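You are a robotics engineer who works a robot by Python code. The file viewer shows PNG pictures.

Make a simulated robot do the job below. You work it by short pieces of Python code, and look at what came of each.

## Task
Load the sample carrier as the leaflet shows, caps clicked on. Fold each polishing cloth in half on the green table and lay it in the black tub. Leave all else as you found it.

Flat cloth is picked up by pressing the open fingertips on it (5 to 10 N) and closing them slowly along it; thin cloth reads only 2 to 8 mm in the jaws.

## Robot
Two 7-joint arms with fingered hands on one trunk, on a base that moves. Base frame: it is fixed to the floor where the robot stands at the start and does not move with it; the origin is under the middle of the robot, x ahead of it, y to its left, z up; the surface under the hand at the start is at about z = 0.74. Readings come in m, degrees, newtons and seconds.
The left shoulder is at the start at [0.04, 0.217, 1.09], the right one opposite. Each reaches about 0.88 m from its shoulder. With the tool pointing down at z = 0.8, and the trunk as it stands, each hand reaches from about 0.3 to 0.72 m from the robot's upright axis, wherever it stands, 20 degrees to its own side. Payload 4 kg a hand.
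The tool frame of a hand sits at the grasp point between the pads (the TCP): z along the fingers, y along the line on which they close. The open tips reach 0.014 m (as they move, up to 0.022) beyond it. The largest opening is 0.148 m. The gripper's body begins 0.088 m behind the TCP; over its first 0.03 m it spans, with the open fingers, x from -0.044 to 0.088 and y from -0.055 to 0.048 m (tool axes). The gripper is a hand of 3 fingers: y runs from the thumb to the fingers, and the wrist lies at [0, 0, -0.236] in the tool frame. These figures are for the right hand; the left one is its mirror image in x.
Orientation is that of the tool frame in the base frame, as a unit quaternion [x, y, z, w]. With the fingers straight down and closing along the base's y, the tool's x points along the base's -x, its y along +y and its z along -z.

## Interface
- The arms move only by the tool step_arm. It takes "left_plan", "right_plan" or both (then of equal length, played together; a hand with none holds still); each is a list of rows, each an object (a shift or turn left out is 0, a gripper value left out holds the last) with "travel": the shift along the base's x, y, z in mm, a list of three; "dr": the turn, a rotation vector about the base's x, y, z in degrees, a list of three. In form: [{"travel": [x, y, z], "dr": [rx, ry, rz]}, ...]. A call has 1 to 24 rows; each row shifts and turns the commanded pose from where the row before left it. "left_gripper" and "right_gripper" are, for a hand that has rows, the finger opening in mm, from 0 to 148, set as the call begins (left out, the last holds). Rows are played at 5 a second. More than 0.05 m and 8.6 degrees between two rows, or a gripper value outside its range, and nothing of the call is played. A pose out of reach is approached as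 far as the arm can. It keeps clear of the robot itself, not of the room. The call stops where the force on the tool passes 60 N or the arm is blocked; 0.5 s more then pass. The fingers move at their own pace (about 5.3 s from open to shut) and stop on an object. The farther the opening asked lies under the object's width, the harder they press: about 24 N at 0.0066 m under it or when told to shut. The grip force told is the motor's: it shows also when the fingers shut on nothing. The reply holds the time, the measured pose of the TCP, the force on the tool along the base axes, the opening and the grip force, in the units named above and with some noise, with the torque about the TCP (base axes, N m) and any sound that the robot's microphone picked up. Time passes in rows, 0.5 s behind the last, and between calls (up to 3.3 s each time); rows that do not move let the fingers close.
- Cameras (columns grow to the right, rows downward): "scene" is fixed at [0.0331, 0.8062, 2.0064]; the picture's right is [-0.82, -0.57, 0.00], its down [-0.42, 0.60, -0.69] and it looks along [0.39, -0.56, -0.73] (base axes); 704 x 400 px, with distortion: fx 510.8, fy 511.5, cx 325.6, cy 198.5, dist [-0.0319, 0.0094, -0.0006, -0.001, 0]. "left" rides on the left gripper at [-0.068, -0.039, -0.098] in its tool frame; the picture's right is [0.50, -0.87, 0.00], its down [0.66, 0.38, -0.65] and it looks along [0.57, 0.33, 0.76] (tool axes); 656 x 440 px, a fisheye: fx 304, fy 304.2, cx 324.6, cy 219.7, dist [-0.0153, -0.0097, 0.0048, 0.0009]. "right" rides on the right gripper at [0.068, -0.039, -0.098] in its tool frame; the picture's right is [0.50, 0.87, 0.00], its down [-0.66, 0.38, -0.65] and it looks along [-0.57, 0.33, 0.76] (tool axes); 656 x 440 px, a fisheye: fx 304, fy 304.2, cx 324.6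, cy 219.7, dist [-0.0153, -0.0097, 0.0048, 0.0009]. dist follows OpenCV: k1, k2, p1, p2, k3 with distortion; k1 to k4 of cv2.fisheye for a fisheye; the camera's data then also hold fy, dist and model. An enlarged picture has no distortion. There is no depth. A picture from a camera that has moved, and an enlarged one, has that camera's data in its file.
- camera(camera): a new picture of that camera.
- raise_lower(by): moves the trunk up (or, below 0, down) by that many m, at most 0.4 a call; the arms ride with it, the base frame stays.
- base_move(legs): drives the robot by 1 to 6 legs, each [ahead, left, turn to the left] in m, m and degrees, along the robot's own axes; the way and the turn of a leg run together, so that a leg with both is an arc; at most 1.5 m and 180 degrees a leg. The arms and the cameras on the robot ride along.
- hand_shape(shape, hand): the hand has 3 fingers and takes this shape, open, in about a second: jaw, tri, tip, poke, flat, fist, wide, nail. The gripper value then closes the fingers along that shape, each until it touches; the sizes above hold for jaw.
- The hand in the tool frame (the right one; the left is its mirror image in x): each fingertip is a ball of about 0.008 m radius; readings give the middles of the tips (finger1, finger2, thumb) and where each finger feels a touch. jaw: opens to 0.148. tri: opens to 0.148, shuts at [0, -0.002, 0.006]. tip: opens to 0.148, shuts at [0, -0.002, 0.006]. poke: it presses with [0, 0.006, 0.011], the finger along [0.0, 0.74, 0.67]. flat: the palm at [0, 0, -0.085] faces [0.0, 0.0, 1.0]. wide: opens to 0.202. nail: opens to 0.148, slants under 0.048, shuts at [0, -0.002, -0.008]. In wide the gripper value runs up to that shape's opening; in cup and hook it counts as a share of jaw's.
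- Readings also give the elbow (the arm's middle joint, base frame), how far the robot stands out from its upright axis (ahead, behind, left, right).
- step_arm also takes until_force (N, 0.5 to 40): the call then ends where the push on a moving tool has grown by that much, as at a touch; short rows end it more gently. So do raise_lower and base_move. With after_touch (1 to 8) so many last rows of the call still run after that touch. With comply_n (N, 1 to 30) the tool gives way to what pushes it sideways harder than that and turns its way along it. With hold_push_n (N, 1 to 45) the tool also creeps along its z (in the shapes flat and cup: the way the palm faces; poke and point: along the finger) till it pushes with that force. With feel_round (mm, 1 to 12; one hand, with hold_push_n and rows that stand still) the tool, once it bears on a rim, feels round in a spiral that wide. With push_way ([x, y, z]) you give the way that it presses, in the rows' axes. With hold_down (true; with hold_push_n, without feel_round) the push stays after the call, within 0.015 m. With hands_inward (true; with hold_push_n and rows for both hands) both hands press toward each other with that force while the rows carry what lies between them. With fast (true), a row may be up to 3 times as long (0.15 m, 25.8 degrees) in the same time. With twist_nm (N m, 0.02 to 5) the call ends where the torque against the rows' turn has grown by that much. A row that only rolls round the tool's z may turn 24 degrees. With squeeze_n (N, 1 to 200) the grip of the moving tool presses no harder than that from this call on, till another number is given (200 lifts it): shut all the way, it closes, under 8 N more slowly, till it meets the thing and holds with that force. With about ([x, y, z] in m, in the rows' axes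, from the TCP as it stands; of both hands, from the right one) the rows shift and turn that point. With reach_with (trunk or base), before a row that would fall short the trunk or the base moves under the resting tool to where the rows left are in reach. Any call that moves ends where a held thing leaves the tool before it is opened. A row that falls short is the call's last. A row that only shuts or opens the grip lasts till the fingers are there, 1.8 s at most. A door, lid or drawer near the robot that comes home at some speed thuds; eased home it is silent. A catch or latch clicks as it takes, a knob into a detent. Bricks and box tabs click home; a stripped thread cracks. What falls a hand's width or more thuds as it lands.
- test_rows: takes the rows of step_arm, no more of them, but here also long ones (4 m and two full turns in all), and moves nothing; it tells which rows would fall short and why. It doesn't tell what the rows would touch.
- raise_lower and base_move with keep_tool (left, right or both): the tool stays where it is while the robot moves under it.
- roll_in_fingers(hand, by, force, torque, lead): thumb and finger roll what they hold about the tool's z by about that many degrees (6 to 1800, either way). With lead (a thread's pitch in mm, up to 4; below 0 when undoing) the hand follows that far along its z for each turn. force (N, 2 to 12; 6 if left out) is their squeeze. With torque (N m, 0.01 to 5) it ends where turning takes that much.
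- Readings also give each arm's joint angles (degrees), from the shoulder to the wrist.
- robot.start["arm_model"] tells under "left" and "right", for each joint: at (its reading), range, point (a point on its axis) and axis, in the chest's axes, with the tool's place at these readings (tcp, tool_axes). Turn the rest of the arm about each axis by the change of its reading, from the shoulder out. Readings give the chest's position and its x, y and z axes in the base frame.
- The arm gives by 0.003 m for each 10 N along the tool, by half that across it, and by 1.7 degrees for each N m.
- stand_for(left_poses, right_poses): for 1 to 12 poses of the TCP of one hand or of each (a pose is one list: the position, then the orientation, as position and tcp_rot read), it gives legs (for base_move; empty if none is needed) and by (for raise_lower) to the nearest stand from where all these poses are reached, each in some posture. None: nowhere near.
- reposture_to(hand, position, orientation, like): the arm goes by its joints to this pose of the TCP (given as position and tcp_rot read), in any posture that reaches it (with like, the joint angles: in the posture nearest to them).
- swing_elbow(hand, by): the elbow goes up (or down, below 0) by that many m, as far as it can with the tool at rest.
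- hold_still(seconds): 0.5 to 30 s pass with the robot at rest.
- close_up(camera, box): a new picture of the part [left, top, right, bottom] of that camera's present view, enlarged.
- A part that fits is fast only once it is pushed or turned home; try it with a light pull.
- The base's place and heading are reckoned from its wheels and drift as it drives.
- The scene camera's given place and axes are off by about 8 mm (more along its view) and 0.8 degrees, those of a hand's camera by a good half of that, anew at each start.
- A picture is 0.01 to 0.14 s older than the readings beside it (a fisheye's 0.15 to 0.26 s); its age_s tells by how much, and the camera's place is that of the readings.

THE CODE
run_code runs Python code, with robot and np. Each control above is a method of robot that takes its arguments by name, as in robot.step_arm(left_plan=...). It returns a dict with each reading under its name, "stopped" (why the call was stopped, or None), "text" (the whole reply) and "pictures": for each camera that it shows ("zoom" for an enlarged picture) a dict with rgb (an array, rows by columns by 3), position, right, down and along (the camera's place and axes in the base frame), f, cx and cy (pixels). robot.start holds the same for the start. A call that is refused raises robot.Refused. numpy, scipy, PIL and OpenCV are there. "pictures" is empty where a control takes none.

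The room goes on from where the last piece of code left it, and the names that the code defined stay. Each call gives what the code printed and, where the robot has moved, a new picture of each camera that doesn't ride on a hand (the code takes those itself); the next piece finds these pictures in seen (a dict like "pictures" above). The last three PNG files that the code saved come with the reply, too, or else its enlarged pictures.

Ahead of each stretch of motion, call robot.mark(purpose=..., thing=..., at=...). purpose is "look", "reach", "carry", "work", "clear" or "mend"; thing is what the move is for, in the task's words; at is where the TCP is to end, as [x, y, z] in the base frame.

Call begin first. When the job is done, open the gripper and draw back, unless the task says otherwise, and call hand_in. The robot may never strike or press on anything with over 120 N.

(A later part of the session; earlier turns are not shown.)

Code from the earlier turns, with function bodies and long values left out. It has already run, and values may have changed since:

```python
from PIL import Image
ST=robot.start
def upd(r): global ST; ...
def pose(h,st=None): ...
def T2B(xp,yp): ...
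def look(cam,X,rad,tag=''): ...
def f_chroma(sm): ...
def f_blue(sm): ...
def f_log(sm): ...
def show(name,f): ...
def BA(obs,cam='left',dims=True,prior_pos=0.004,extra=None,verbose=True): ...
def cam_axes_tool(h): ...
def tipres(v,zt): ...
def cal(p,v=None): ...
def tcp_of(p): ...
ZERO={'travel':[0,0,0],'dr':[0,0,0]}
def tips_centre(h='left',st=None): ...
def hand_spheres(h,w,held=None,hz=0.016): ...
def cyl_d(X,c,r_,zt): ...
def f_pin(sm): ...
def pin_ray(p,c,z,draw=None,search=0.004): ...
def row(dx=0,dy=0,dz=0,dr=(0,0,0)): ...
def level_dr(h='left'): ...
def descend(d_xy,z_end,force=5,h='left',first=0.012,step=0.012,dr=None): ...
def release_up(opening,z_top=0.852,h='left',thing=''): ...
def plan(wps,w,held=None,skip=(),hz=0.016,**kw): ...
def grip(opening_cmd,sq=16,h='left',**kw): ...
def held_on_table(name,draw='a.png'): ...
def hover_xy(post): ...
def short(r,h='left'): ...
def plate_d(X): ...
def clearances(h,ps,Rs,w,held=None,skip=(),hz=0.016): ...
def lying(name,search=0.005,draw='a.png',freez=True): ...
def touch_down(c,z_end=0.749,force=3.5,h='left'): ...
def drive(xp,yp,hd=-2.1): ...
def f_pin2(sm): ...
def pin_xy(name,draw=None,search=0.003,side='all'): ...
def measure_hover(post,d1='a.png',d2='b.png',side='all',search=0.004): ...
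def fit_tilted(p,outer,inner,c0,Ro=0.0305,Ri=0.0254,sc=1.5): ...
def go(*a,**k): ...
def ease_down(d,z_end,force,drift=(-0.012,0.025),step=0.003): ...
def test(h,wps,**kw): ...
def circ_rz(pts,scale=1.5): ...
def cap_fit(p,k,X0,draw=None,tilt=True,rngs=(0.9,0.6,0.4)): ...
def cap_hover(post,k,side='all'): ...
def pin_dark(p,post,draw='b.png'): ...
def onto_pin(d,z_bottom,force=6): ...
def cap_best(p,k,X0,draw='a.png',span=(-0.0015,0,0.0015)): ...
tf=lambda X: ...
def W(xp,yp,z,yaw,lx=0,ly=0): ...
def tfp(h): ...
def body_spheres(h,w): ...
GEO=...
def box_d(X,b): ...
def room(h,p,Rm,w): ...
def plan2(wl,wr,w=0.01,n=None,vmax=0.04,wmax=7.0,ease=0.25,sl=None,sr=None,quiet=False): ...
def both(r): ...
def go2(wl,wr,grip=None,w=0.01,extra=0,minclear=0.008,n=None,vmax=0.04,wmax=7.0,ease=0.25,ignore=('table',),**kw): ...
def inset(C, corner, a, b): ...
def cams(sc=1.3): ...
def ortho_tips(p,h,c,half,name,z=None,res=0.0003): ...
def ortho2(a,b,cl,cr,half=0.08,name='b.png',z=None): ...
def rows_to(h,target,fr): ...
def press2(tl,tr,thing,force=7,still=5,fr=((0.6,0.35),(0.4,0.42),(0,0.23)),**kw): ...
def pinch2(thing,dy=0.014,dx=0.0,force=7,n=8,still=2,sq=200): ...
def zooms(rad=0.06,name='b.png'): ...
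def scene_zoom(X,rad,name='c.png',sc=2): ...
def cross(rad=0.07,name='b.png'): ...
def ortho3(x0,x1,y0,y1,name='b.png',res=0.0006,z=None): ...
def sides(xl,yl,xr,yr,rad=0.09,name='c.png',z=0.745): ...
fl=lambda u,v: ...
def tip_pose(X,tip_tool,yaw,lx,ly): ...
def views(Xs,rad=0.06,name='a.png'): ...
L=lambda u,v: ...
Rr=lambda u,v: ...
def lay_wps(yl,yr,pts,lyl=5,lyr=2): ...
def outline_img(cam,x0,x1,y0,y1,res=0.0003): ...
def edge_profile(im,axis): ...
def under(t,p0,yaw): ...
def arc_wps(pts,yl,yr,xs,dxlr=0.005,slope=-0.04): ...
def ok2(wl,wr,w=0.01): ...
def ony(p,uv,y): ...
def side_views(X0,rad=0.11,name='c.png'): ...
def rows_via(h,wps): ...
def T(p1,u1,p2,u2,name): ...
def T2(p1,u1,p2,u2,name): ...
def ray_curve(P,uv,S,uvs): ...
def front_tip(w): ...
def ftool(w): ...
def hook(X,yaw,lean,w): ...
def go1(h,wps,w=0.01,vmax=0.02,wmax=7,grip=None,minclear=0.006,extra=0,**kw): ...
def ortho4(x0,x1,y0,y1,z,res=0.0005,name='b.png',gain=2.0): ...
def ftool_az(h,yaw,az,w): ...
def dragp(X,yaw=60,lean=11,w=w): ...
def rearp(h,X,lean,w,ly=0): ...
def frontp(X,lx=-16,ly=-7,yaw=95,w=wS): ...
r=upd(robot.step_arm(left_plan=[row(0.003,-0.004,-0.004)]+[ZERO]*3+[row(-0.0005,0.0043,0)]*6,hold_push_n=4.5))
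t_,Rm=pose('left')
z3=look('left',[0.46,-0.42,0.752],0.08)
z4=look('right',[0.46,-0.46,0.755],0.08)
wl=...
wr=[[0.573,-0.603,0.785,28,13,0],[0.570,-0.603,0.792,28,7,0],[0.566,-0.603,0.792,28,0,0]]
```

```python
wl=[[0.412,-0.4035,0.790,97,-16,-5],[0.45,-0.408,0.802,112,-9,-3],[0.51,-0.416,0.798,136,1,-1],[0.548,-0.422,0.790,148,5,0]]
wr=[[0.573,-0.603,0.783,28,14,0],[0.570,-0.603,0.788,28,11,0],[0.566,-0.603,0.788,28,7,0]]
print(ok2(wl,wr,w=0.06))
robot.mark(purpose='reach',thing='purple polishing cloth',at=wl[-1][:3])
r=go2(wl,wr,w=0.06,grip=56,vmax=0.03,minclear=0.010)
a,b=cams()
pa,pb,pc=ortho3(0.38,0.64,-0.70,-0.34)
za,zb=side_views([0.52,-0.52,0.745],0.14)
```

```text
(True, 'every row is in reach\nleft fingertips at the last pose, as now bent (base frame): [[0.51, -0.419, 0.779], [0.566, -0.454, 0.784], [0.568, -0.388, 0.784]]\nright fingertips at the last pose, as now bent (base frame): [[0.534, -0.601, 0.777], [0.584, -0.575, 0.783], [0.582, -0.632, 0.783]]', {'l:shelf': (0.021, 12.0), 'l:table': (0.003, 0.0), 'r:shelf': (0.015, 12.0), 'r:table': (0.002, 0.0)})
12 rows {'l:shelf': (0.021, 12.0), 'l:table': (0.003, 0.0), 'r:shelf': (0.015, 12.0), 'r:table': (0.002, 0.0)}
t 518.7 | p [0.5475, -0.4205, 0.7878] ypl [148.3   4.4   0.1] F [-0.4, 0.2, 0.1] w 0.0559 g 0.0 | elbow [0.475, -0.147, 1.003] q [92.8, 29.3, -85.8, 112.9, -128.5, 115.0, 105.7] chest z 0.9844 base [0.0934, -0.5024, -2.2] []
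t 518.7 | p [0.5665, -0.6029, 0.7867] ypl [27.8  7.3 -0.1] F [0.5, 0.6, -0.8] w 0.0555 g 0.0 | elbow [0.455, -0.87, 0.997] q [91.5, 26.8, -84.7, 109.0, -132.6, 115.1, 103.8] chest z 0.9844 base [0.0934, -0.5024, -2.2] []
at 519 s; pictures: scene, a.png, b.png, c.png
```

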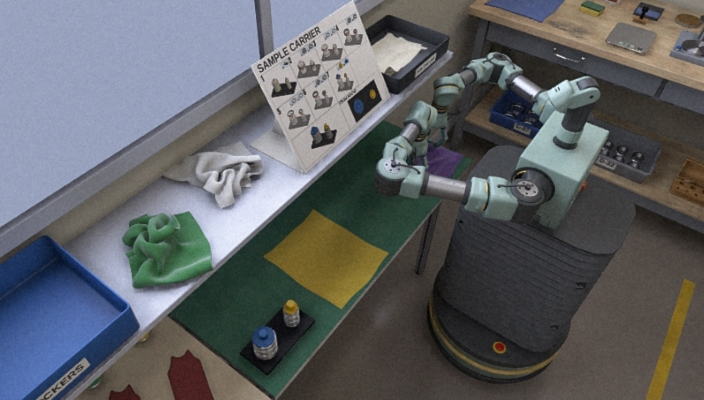

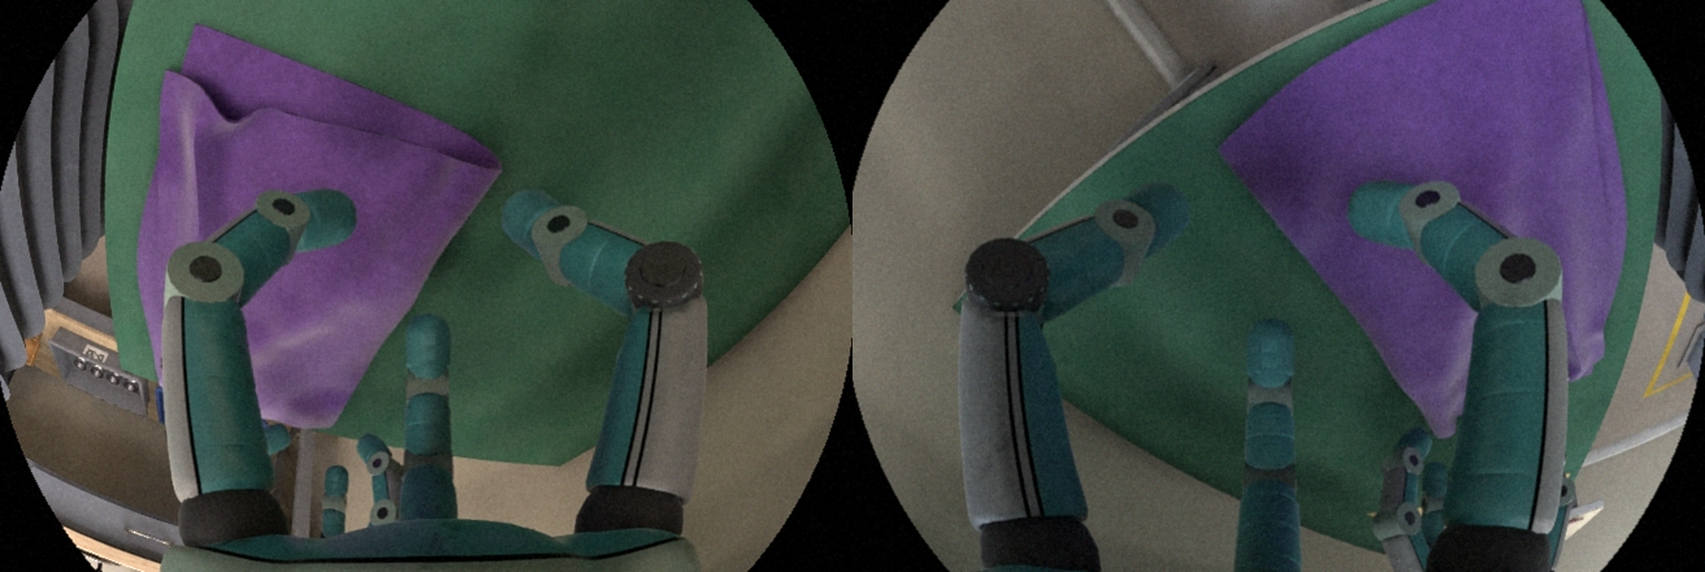

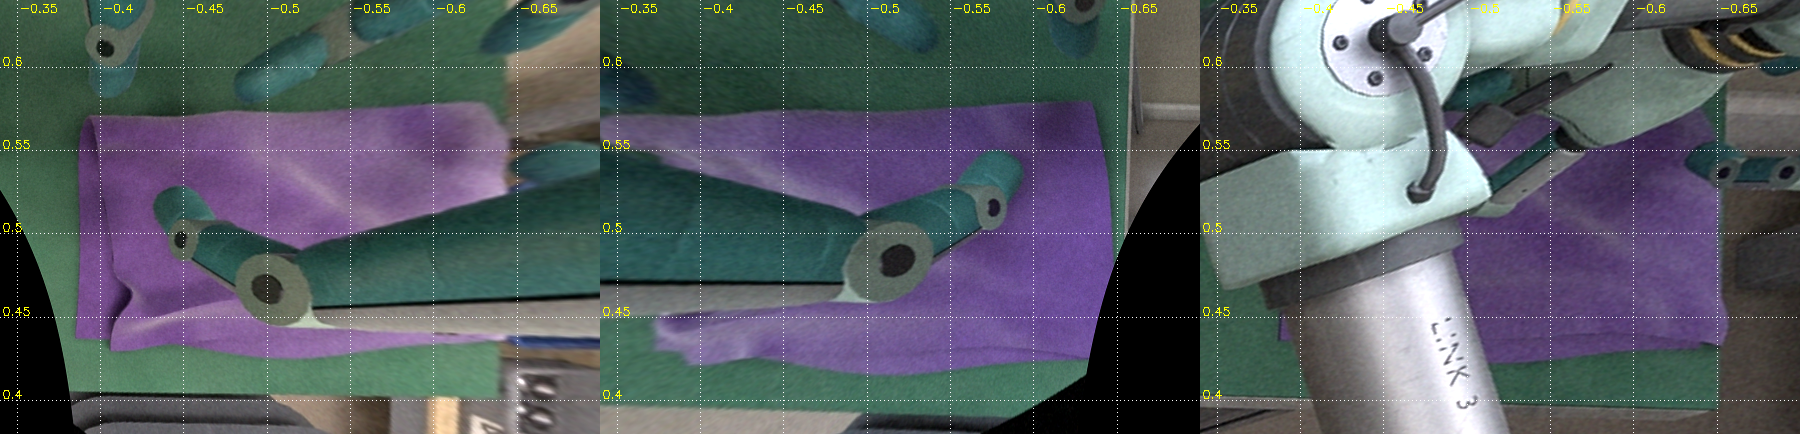

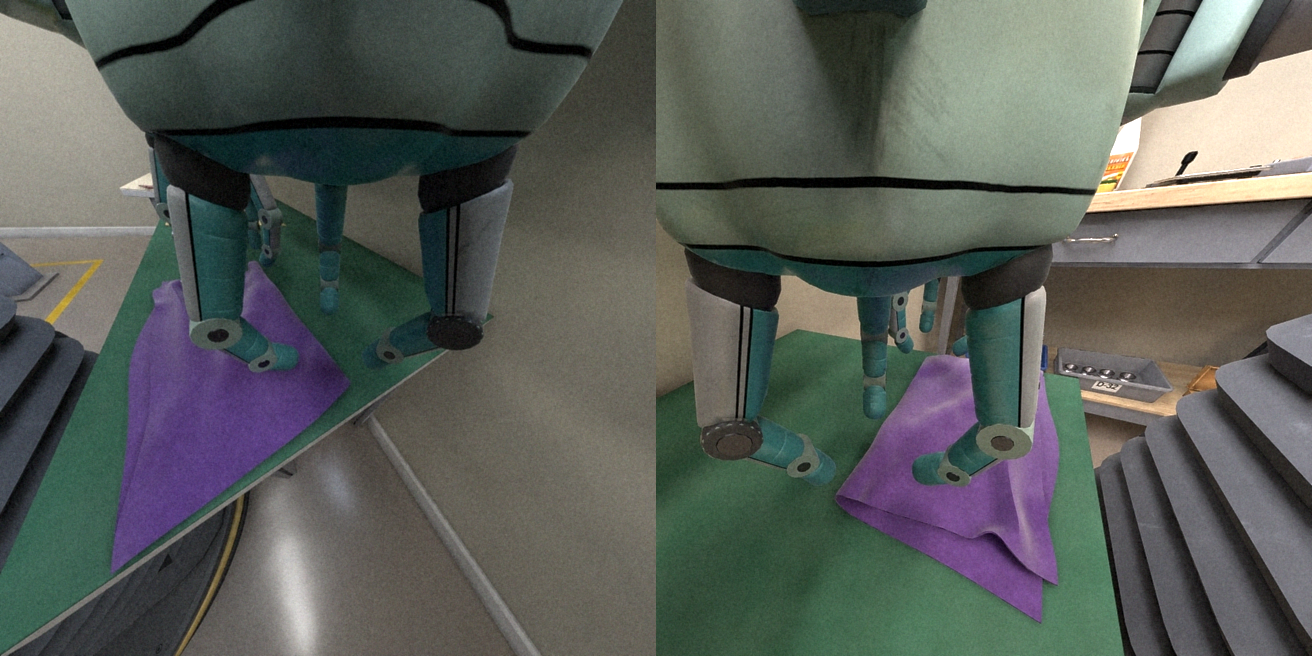

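```python
wl=[[0.562,-0.421,0.776,148,1,0],[0.567,-0.421,0.7635,148,-3,0],[0.567,-0.421,0.7555,148,-4,0]]
wr=[[0.574,-0.602,0.776,28,2,0],[0.577,-0.602,0.7635,28,-3,0],[0.577,-0.602,0.7555,28,-4,0]]
print(ok2(wl,wr,w=0.056))
robot.mark(purpose='reach',thing='purple polishing cloth',at=wl[-1][:3])
r=go2(wl,wr,w=0.056,vmax=0.012,wmax=3,minclear=0.008,extra=2)
a,b=cams()
ortho2(a,b,[0.56,-0.42],[0.57,-0.60])
```

```text
(True, 'every row is in reach\nleft fingertips at the last pose, as now bent (base frame): [[0.531, -0.42, 0.752], [0.583, -0.453, 0.749], [0.585, -0.391, 0.748]]\nright fingertips at the last pose, as now bent (base frame): [[0.541, -0.6, 0.752], [0.596, -0.571, 0.749], [0.593, -0.633, 0.749]]', {'l:shelf': (0.02, 1.0), 'l:table': (0.001, 3.0), 'r:shelf': (0.016, 0.5), 'r:table': (0.001, 3.0)})
6 rows {'l:shelf': (0.019, 1.5), 'l:table': (0.001, 6.0), 'r:shelf': (0.016, 0.5), 'r:table': (0.001, 6.0)}
t 520.4 | p [0.5671, -0.421, 0.7562] ypl [148.2  -3.9  -0.3] F [-0.4, 0.6, 1.0] w 0.0562 g 0.0 | elbow [0.48, -0.159, 0.984] q [89.5, 27.4, -87.5, 100.9, -123.9, 113.6, 96.5] chest z 0.9844 base [0.0934, -0.5024, -2.2] []
t 520.4 | p [0.5772, -0.602, 0.7568] ypl [27.8 -3.8 -0.1] F [0.5, -0.2, 2.2] w 0.0555 g 0.1 | elbow [0.464, -0.851, 0.981] q [89.1, 23.6, -86.8, 95.3, -125.8, 115.6, 93.6] chest z 0.9844 base [0.0934, -0.5024, -2.2] []
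at 520 s; pictures: scene, a.png, b.png
```

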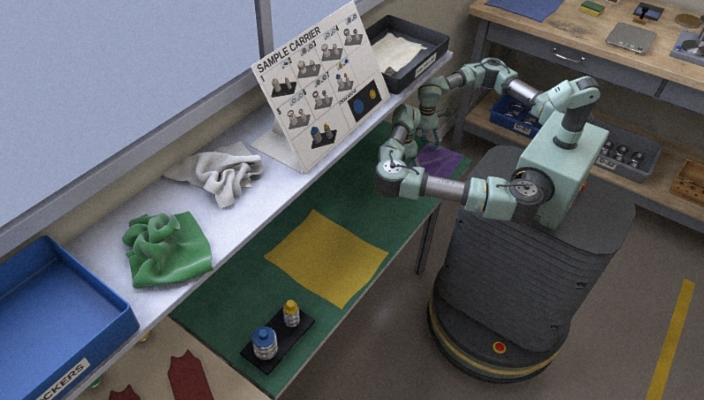

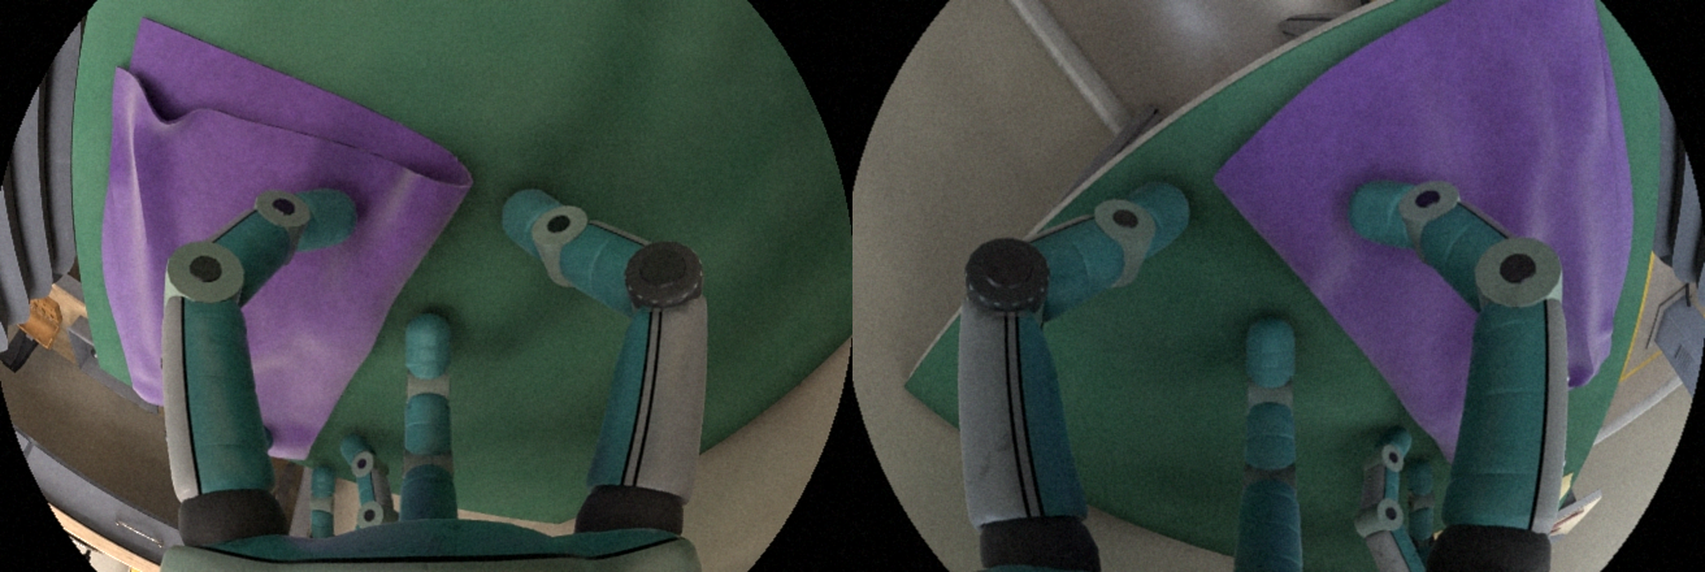

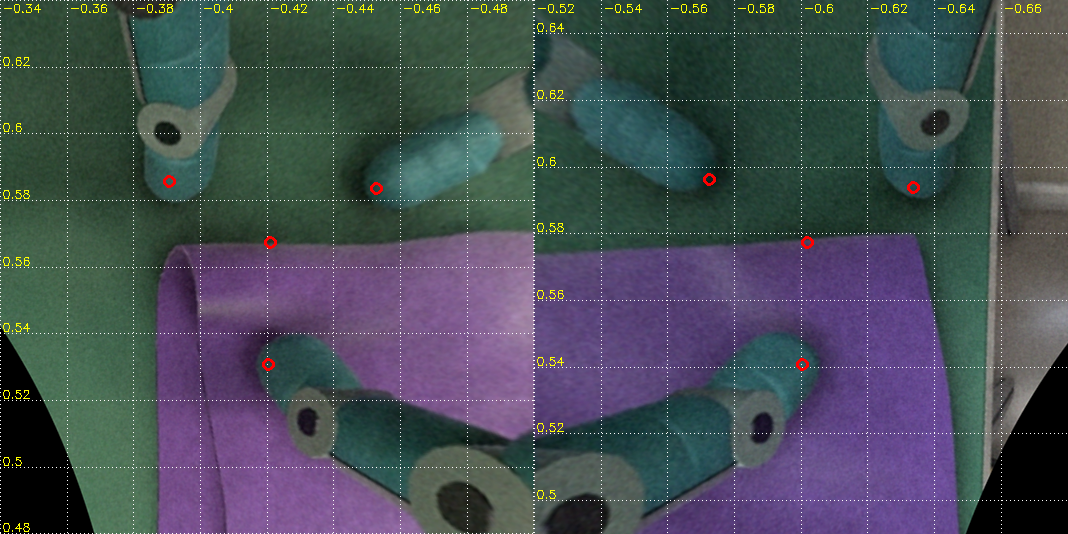

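```python
robot.mark(purpose='work',thing='purple polishing cloth',at=[0.553,-0.421,0.7555])
rows=[row(-0.014/8,0,-0.0006/8)]*8+[ZERO]*4
r=upd(robot.step_arm(left_plan=rows,right_plan=rows,left_gripper=0,right_gripper=0,squeeze_n=14)); both(r)
a,b=cams()
za,zb=side_views([0.55,-0.51,0.75],0.12)
```

```text
t 523.3 | p [0.553, -0.421, 0.7568] ypl [148.3  -3.8  -0.4] F [-0.1, 0.9, 4.1] w 0.0 g 13.5 | elbow [0.478, -0.154, 0.982] q [89.2, 28.0, -87.0, 104.2, -124.1, 114.0, 99.0] chest z 0.9844 base [0.0934, -0.5024, -2.2] []
t 523.3 | p [0.5631, -0.6014, 0.7578] ypl [27.8 -3.6 -0.1] F [1.9, 1.4, 5.6] w 0.0 g 14.2 | elbow [0.461, -0.857, 0.98] q [88.8, 24.5, -86.2, 99.1, -126.0, 116.0, 96.3] chest z 0.9844 base [0.0934, -0.5024, -2.2] []
at 523 s; pictures: scene, a.png, c.png
```

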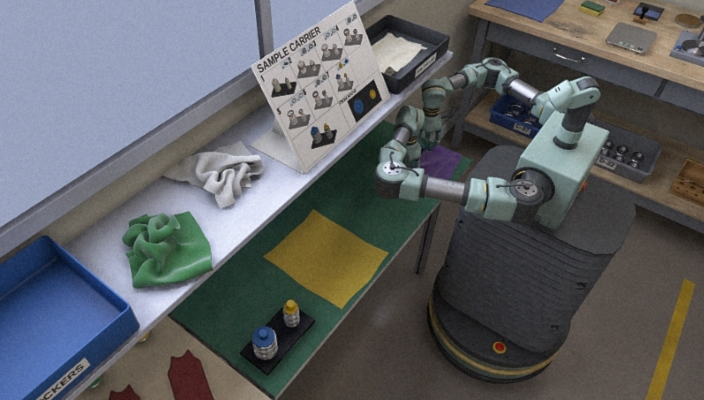

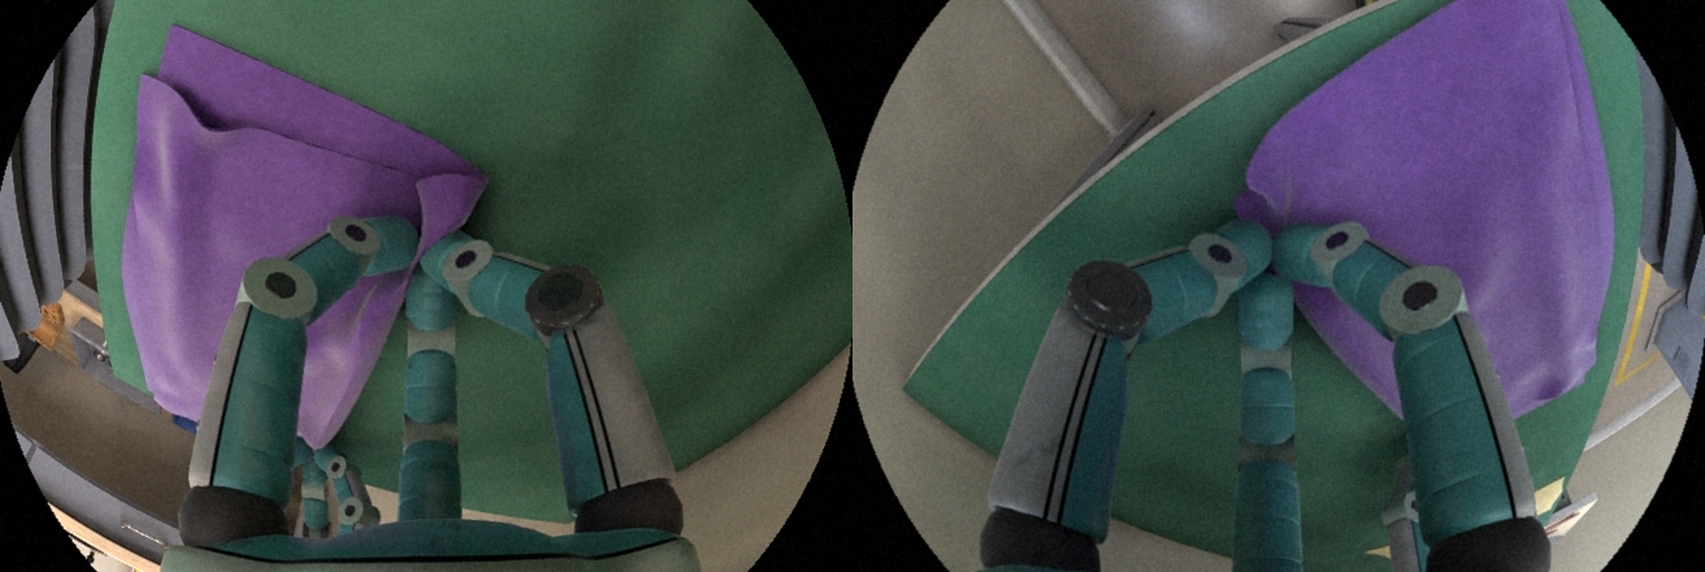

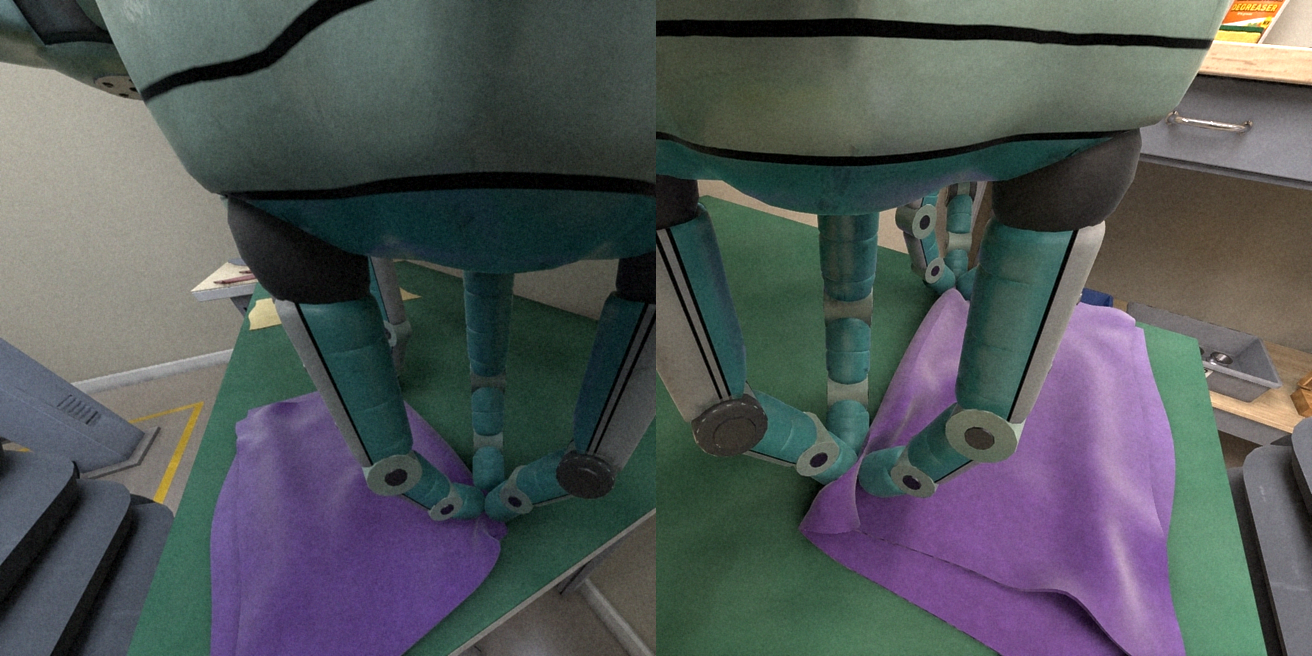

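```python
za=look('left',pose('left')[0]+[0,0,-0.008],0.04); zb=look('right',pose('right')[0]+[0,0,-0.008],0.04)
Image.fromarray(np.clip(np.concatenate([za['rgb'],zb['rgb']],1)*1.8,0,255).astype(np.uint8)).save('c.png')
print(ST['text'])
```

```text
clock: 523.3
left_position: [0.553, -0.421, 0.7568]
left_tcp_rot: [0.961, -0.273, -0.031, 0.012]
left_contact_force: [-0.1, 0.9, 4.1]
left_mean force: [-0.08, 0.86, 5.01]
left_torque: [-0.19, -0.15, 0.01]
left_width: 0.0
left_grip_force: 13.5
left_shape: jaw
left_fingertips: [[-0.011, 0.0063, 0.0071], [0.0076, 0.0022, 0.0058], [0.0003, -0.0046, 0.0056]]
left_joint angles: [89.2, 28.0, -87.0, 104.2, -124.1, 114.0, 99.0]
left_elbow: [0.478, -0.154, 0.982]
right_position: [0.5631, -0.6014, 0.7578]
right_tcp_rot: [-0.24, 0.97, 0.007, -0.031]
right_contact_force: [1.9, 1.4, 5.6]
right_mean force: [2.65, 0.96, 5.38]
right_torque: [0.05, 0.06, -0.04]
right_width: 0.0
right_grip_force: 14.2
right_shape: jaw
right_fingertips: [[0.0052, 0.0064, 0.0075], [-0.0093, 0.004, 0.0037], [0.0003, -0.0067, 0.0065]]
right_joint angles: [88.8, 24.5, -86.2, 99.1, -126.0, 116.0, 96.3]
right_elbow: [0.461, -0.857, 0.98]
left joints allow a turn about the tool's z of: [280.0, -100.0]
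right joints allow a turn about the tool's z of: [100.0, -270.0]
trunk travel left (down, up): [-0.155, 0.35]
robot x, y, heading: [0.0934, -0.5024, -2.2]
stands out: [0.55, 0.28, 0.42, 0.4]
chest position: [0.0935, -0.5022, 0.9844]
chest axes: [[0.9994, -0.0358, -0.0044], [0.0358, 0.9994, -0.0005], [0.0044, 0.0003, 1.0]]
at 523 s; pictures: c.png
```

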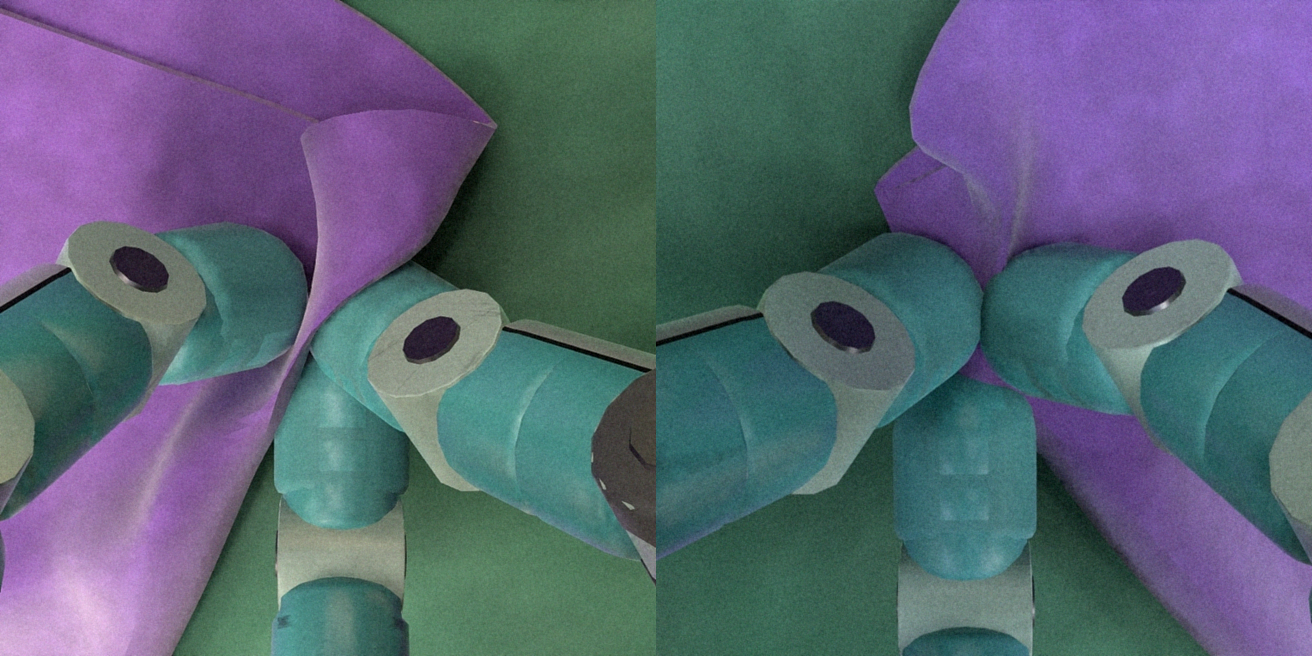

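```python
wl=[[0.551,-0.421,0.774,148,0,0]]; wr=[[0.561,-0.6014,0.774,28,0,0]]
robot.mark(purpose='carry',thing='purple polishing cloth',at=wl[-1][:3])
r=go2(wl,wr,vmax=0.008,wmax=3,extra=1)
a,b=cams()
za=look('left',pose('left')[0]+[0,0,-0.008],0.06); zb=look('right',pose('right')[0]+[0,0,-0.008],0.06)
Image.fromarray(np.clip(np.concatenate([za['rgb'],zb['rgb']],1)*1.8,0,255).astype(np.uint8)).save('c.png')
```

```text
3 rows {'l:shelf': (0.025, 3.0), 'l:table': (0.003, 0.0), 'r:shelf': (0.022, 3.0), 'r:table': (0.004, 0.0)}
t 524.3 | p [0.5505, -0.4206, 0.7722] ypl [147.8  -0.   -0.1] F [-0.4, 0.5, 0.4] w 0.0 g 14.2 | elbow [0.477, -0.15, 0.993] q [91.0, 28.7, -86.5, 108.3, -125.9, 114.4, 101.8] chest z 0.9843 base [0.0934, -0.5024, -2.2] []
t 524.3 | p [0.5604, -0.6022, 0.7714] ypl [28.2 -0.4  0.1] F [0.0, 0.3, -0.3] w 0.0 g 14.3 | elbow [0.459, -0.863, 0.988] q [90.0, 25.6, -85.4, 103.1, -127.4, 115.9, 98.6] chest z 0.9843 base [0.0934, -0.5024, -2.2] []
at 527 s; pictures: scene, a.png, c.png
```

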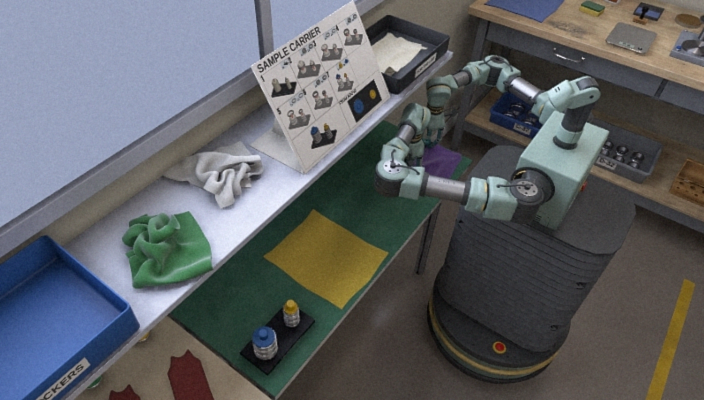

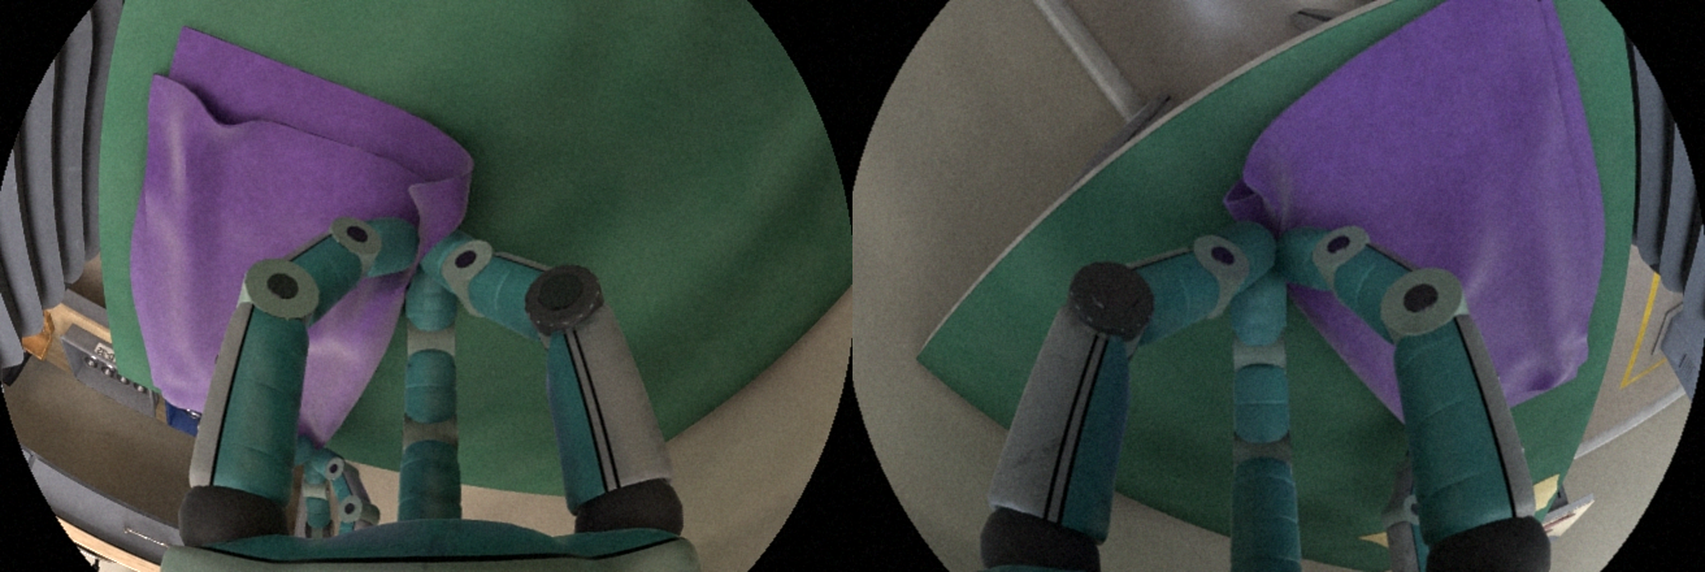

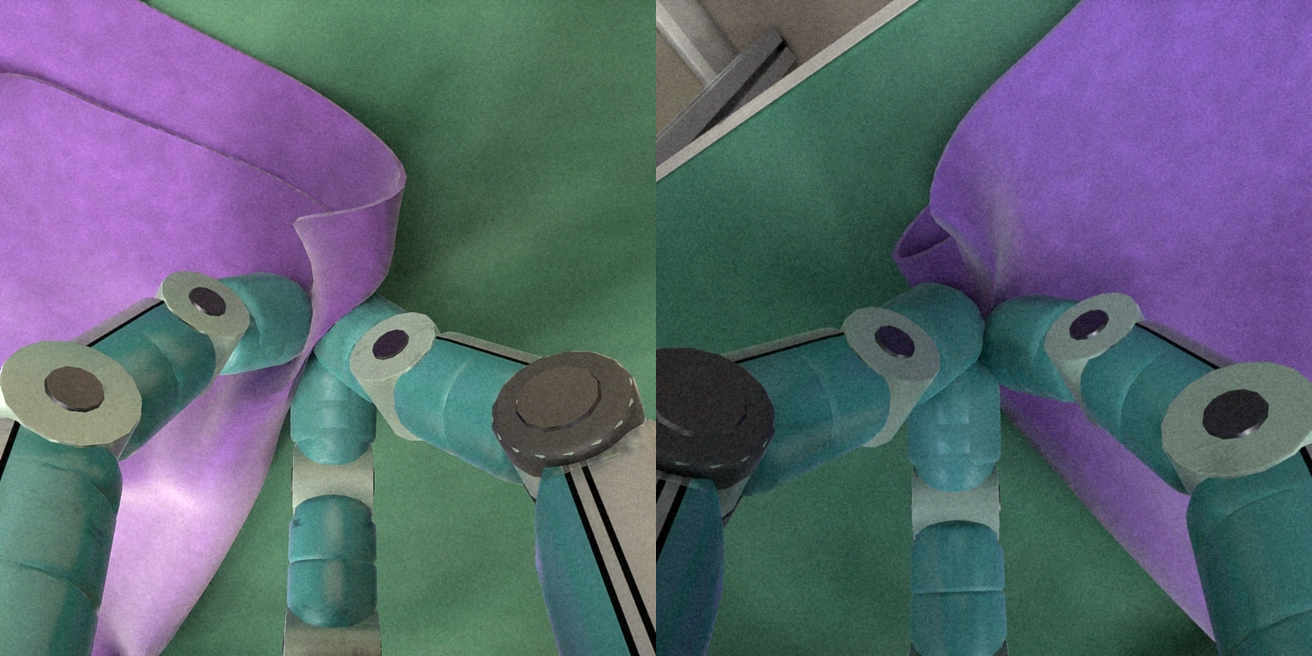

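```python
pts=[(0.533,0.803,8),(0.503,0.845,11),(0.478,0.89,12),(0.467,0.935,12)]
wl=[[x-0.002,-0.4215-0.0006*i,z,148,ln,0] for i,(x,z,ln) in enumerate(pts)]; wr=[[x+0.004*(1-i/2),-0.601+0.0008*i,z,28,ln,0] for i,(x,z,ln) in enumerate(pts)]
print(ok2(wl,wr))
robot.mark(purpose='carry',thing='purple polishing cloth',at=wl[-1][:3])
r=go2(wl,wr,vmax=0.018,wmax=5,extra=1)
a,b=cams()
za,zb=side_views([0.47,-0.51,0.85],0.13)
```

```text
(True, 'every row is in reach\nleft fingertips at the last pose, as now bent (base frame): [[0.455, -0.424, 0.926], [0.471, -0.43, 0.93], [0.469, -0.42, 0.929]]\nright fingertips at the last pose, as now bent (base frame): [[0.459, -0.593, 0.927], [0.472, -0.595, 0.935], [0.469, -0.603, 0.93]]', {'l:shelf': (0.025, 0.5), 'l:table': (0.019, 0.0), 'r:shelf': (0.018, 1.5), 'r:table': (0.018, 0.0)})
15 rows {'l:shelf': (0.025, 1.5), 'l:table': (0.019, 0.0), 'r:shelf': (0.019, 2.5), 'r:table': (0.018, 0.0)}
t 530.7 | p [0.465, -0.4239, 0.9353] ypl [148.   11.8   0.3] F [-0.5, 0.8, 0.3] w 0.0 g 14.5 | elbow [0.456, -0.156, 1.109] q [110.1, 27.5, -74.0, 125.2, -118.3, 128.3, 114.7] chest z 0.9844 base [0.0934, -0.5024, -2.2] []
t 530.7 | p [0.4649, -0.5988, 0.9352] ypl [27.9 11.8 -0.3] F [-0.3, 0.5, -1.4] w 0.0 g 14.3 | elbow [0.436, -0.868, 1.101] q [108.4, 26.4, -72.6, 123.7, -120.4, 129.5, 113.5] chest z 0.9844 base [0.0934, -0.5024, -2.2] []
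at 533 s; pictures: scene, a.png, c.png
```

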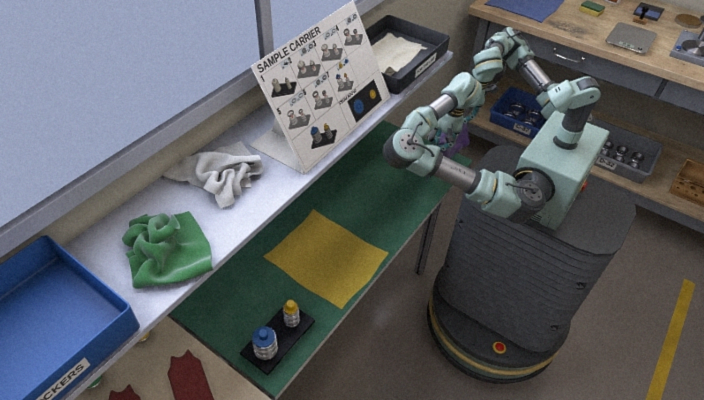

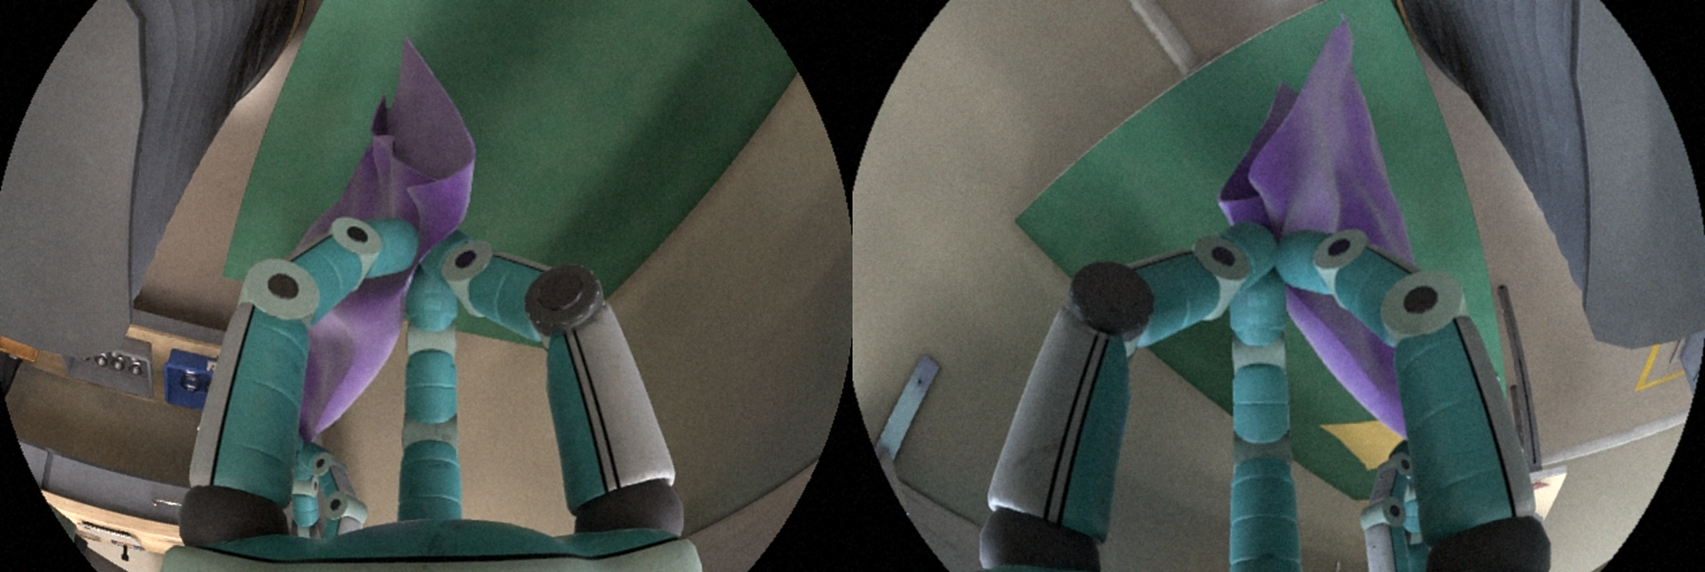

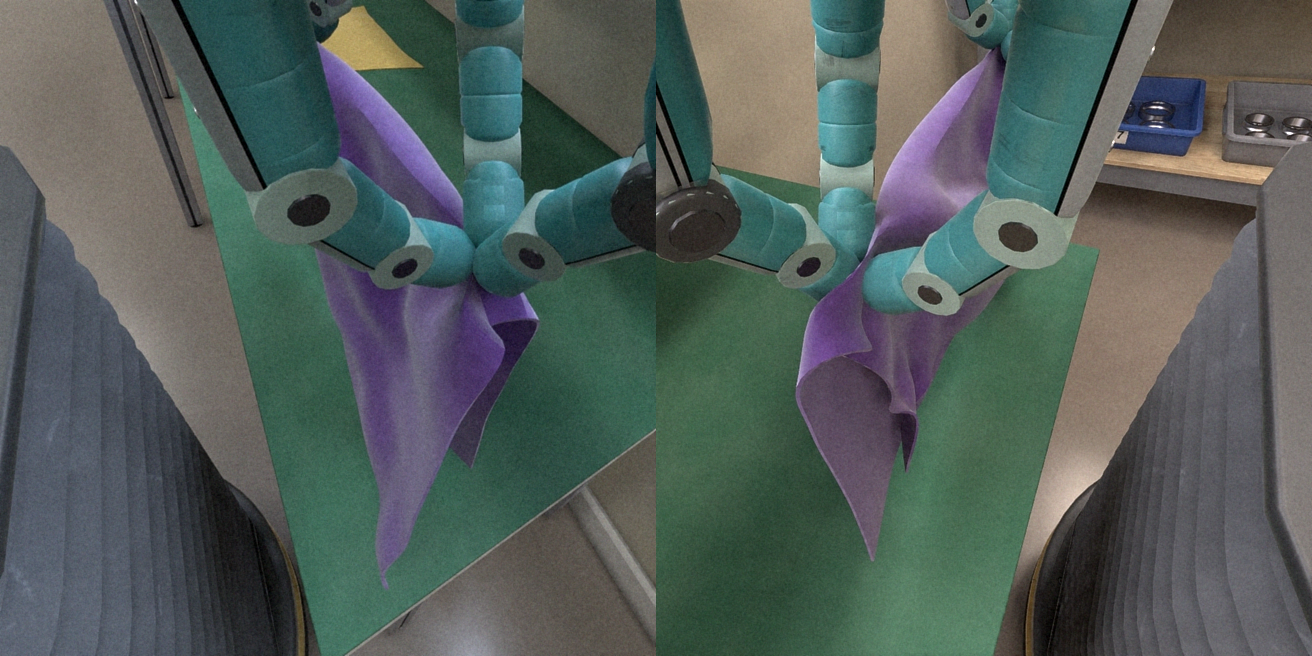

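```python
p=pose('left')[0]
robot.mark(purpose='carry',thing='purple polishing cloth',at=[p[0],p[1],p[2]+0.345])
r=upd(robot.raise_lower(by=0.345)); both(r)
a,b=cams()
print(tfp('left'),tfp('right'))
pz=scene_zoom([0.72,-0.53,1.12],0.22)
```

```text
t 538.7 | p [0.4661, -0.4231, 1.2785] ypl [148.   11.8   0.3] F [-0.1, 0.2, 0.4] w 0.0 g 14.0 | elbow [0.456, -0.155, 1.452] q [109.9, 27.6, -73.8, 125.4, -118.5, 128.6, 114.6] chest z 1.3283 base [0.0934, -0.5024, -2.2] []
t 538.7 | p [0.4658, -0.5986, 1.2788] ypl [27.9 11.8 -0.3] F [0.2, 1.2, -0.8] w 0.0 g 13.9 | elbow [0.437, -0.867, 1.444] q [108.1, 26.2, -72.2, 123.9, -120.7, 130.1, 113.5] chest z 1.3283 base [0.0934, -0.5024, -2.2] []
[ 0.4813 -0.4057  1.2785] [ 0.4874 -0.5811  1.2788]
at 541 s; pictures: scene, a.png, c.png
```

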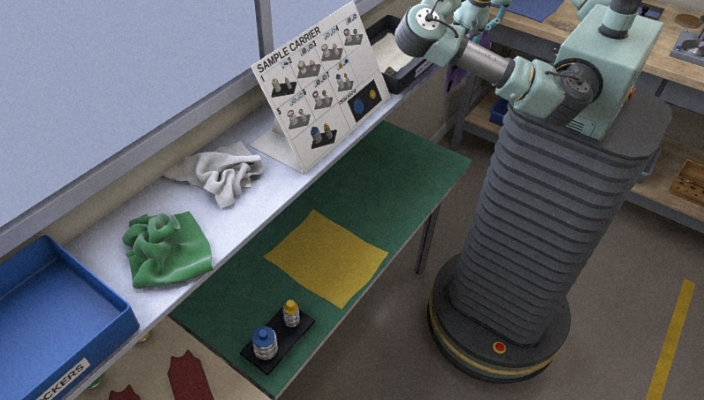

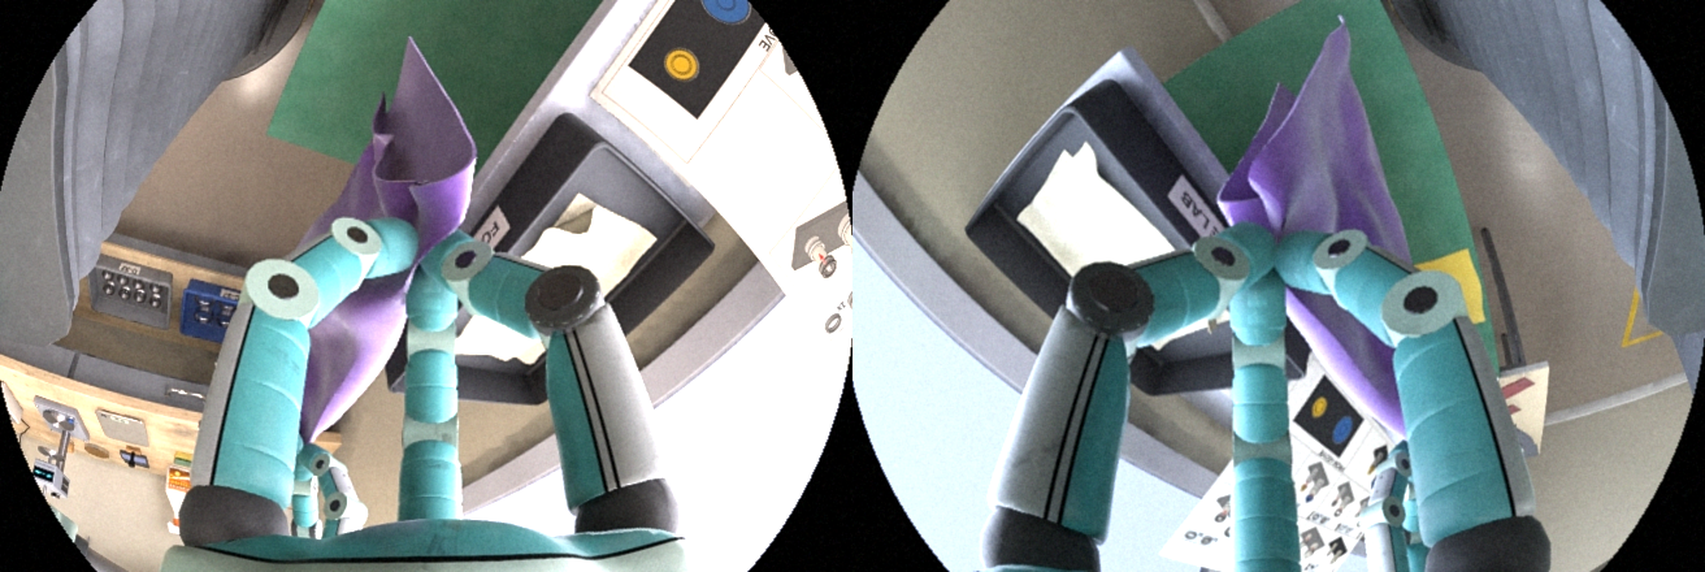

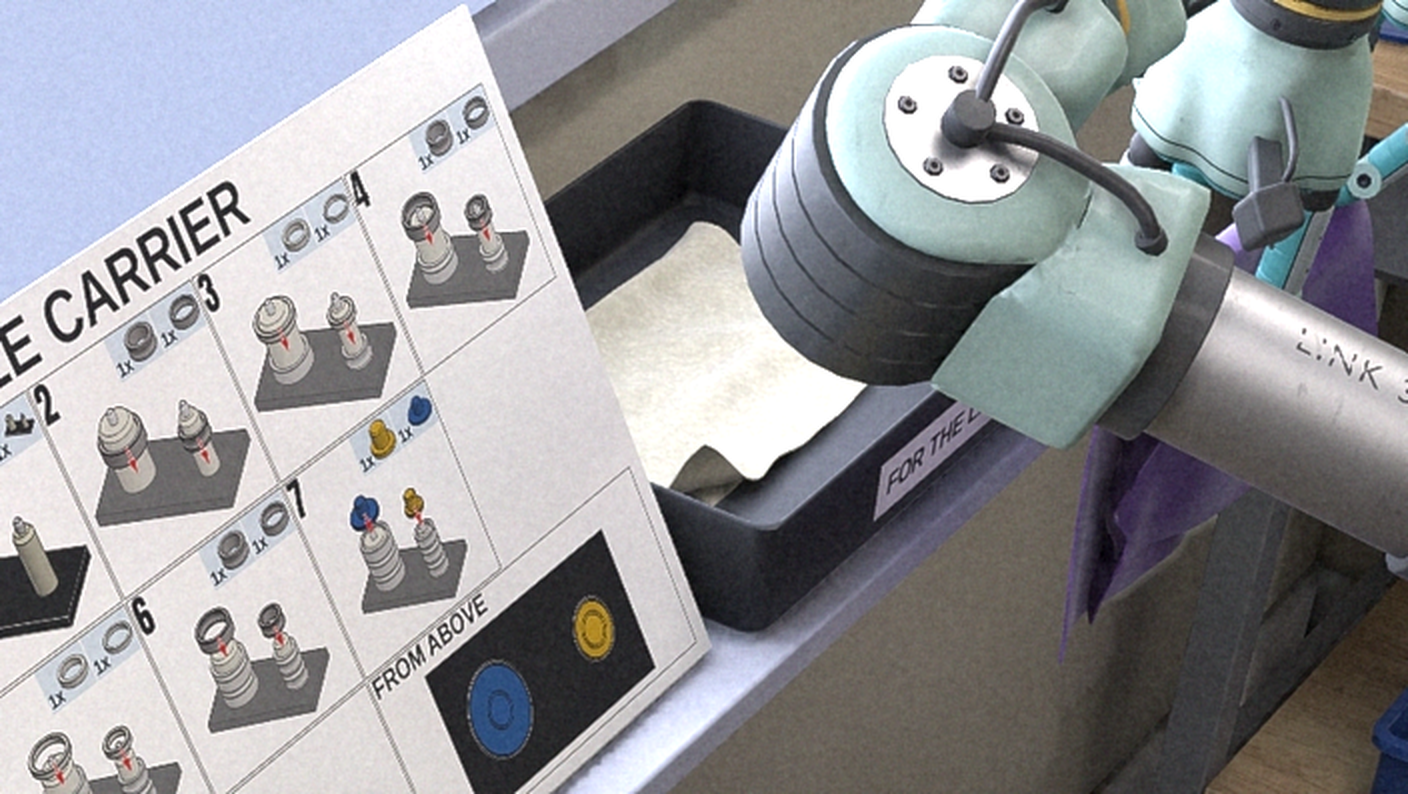

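```python
X1=T(a,(410/1.3,38/1.3),pz,(1061/2,665/2),'front layer L')
X2=T(a,(384/1.3,92/1.3),pz,(1090/2,622/2),'rear layer L')
pa,pb,pc=ortho3(0.56,0.88,-0.74,-0.34,z=1.112,res=0.0007)
```

```text
front layer L [ 0.4798 -0.0964  1.2647] [0.1738 0.1738]
rear layer L [ 0.4611 -0.0737  1.2781] [0.1844 0.1844]
at 545 s; pictures: b.png
```

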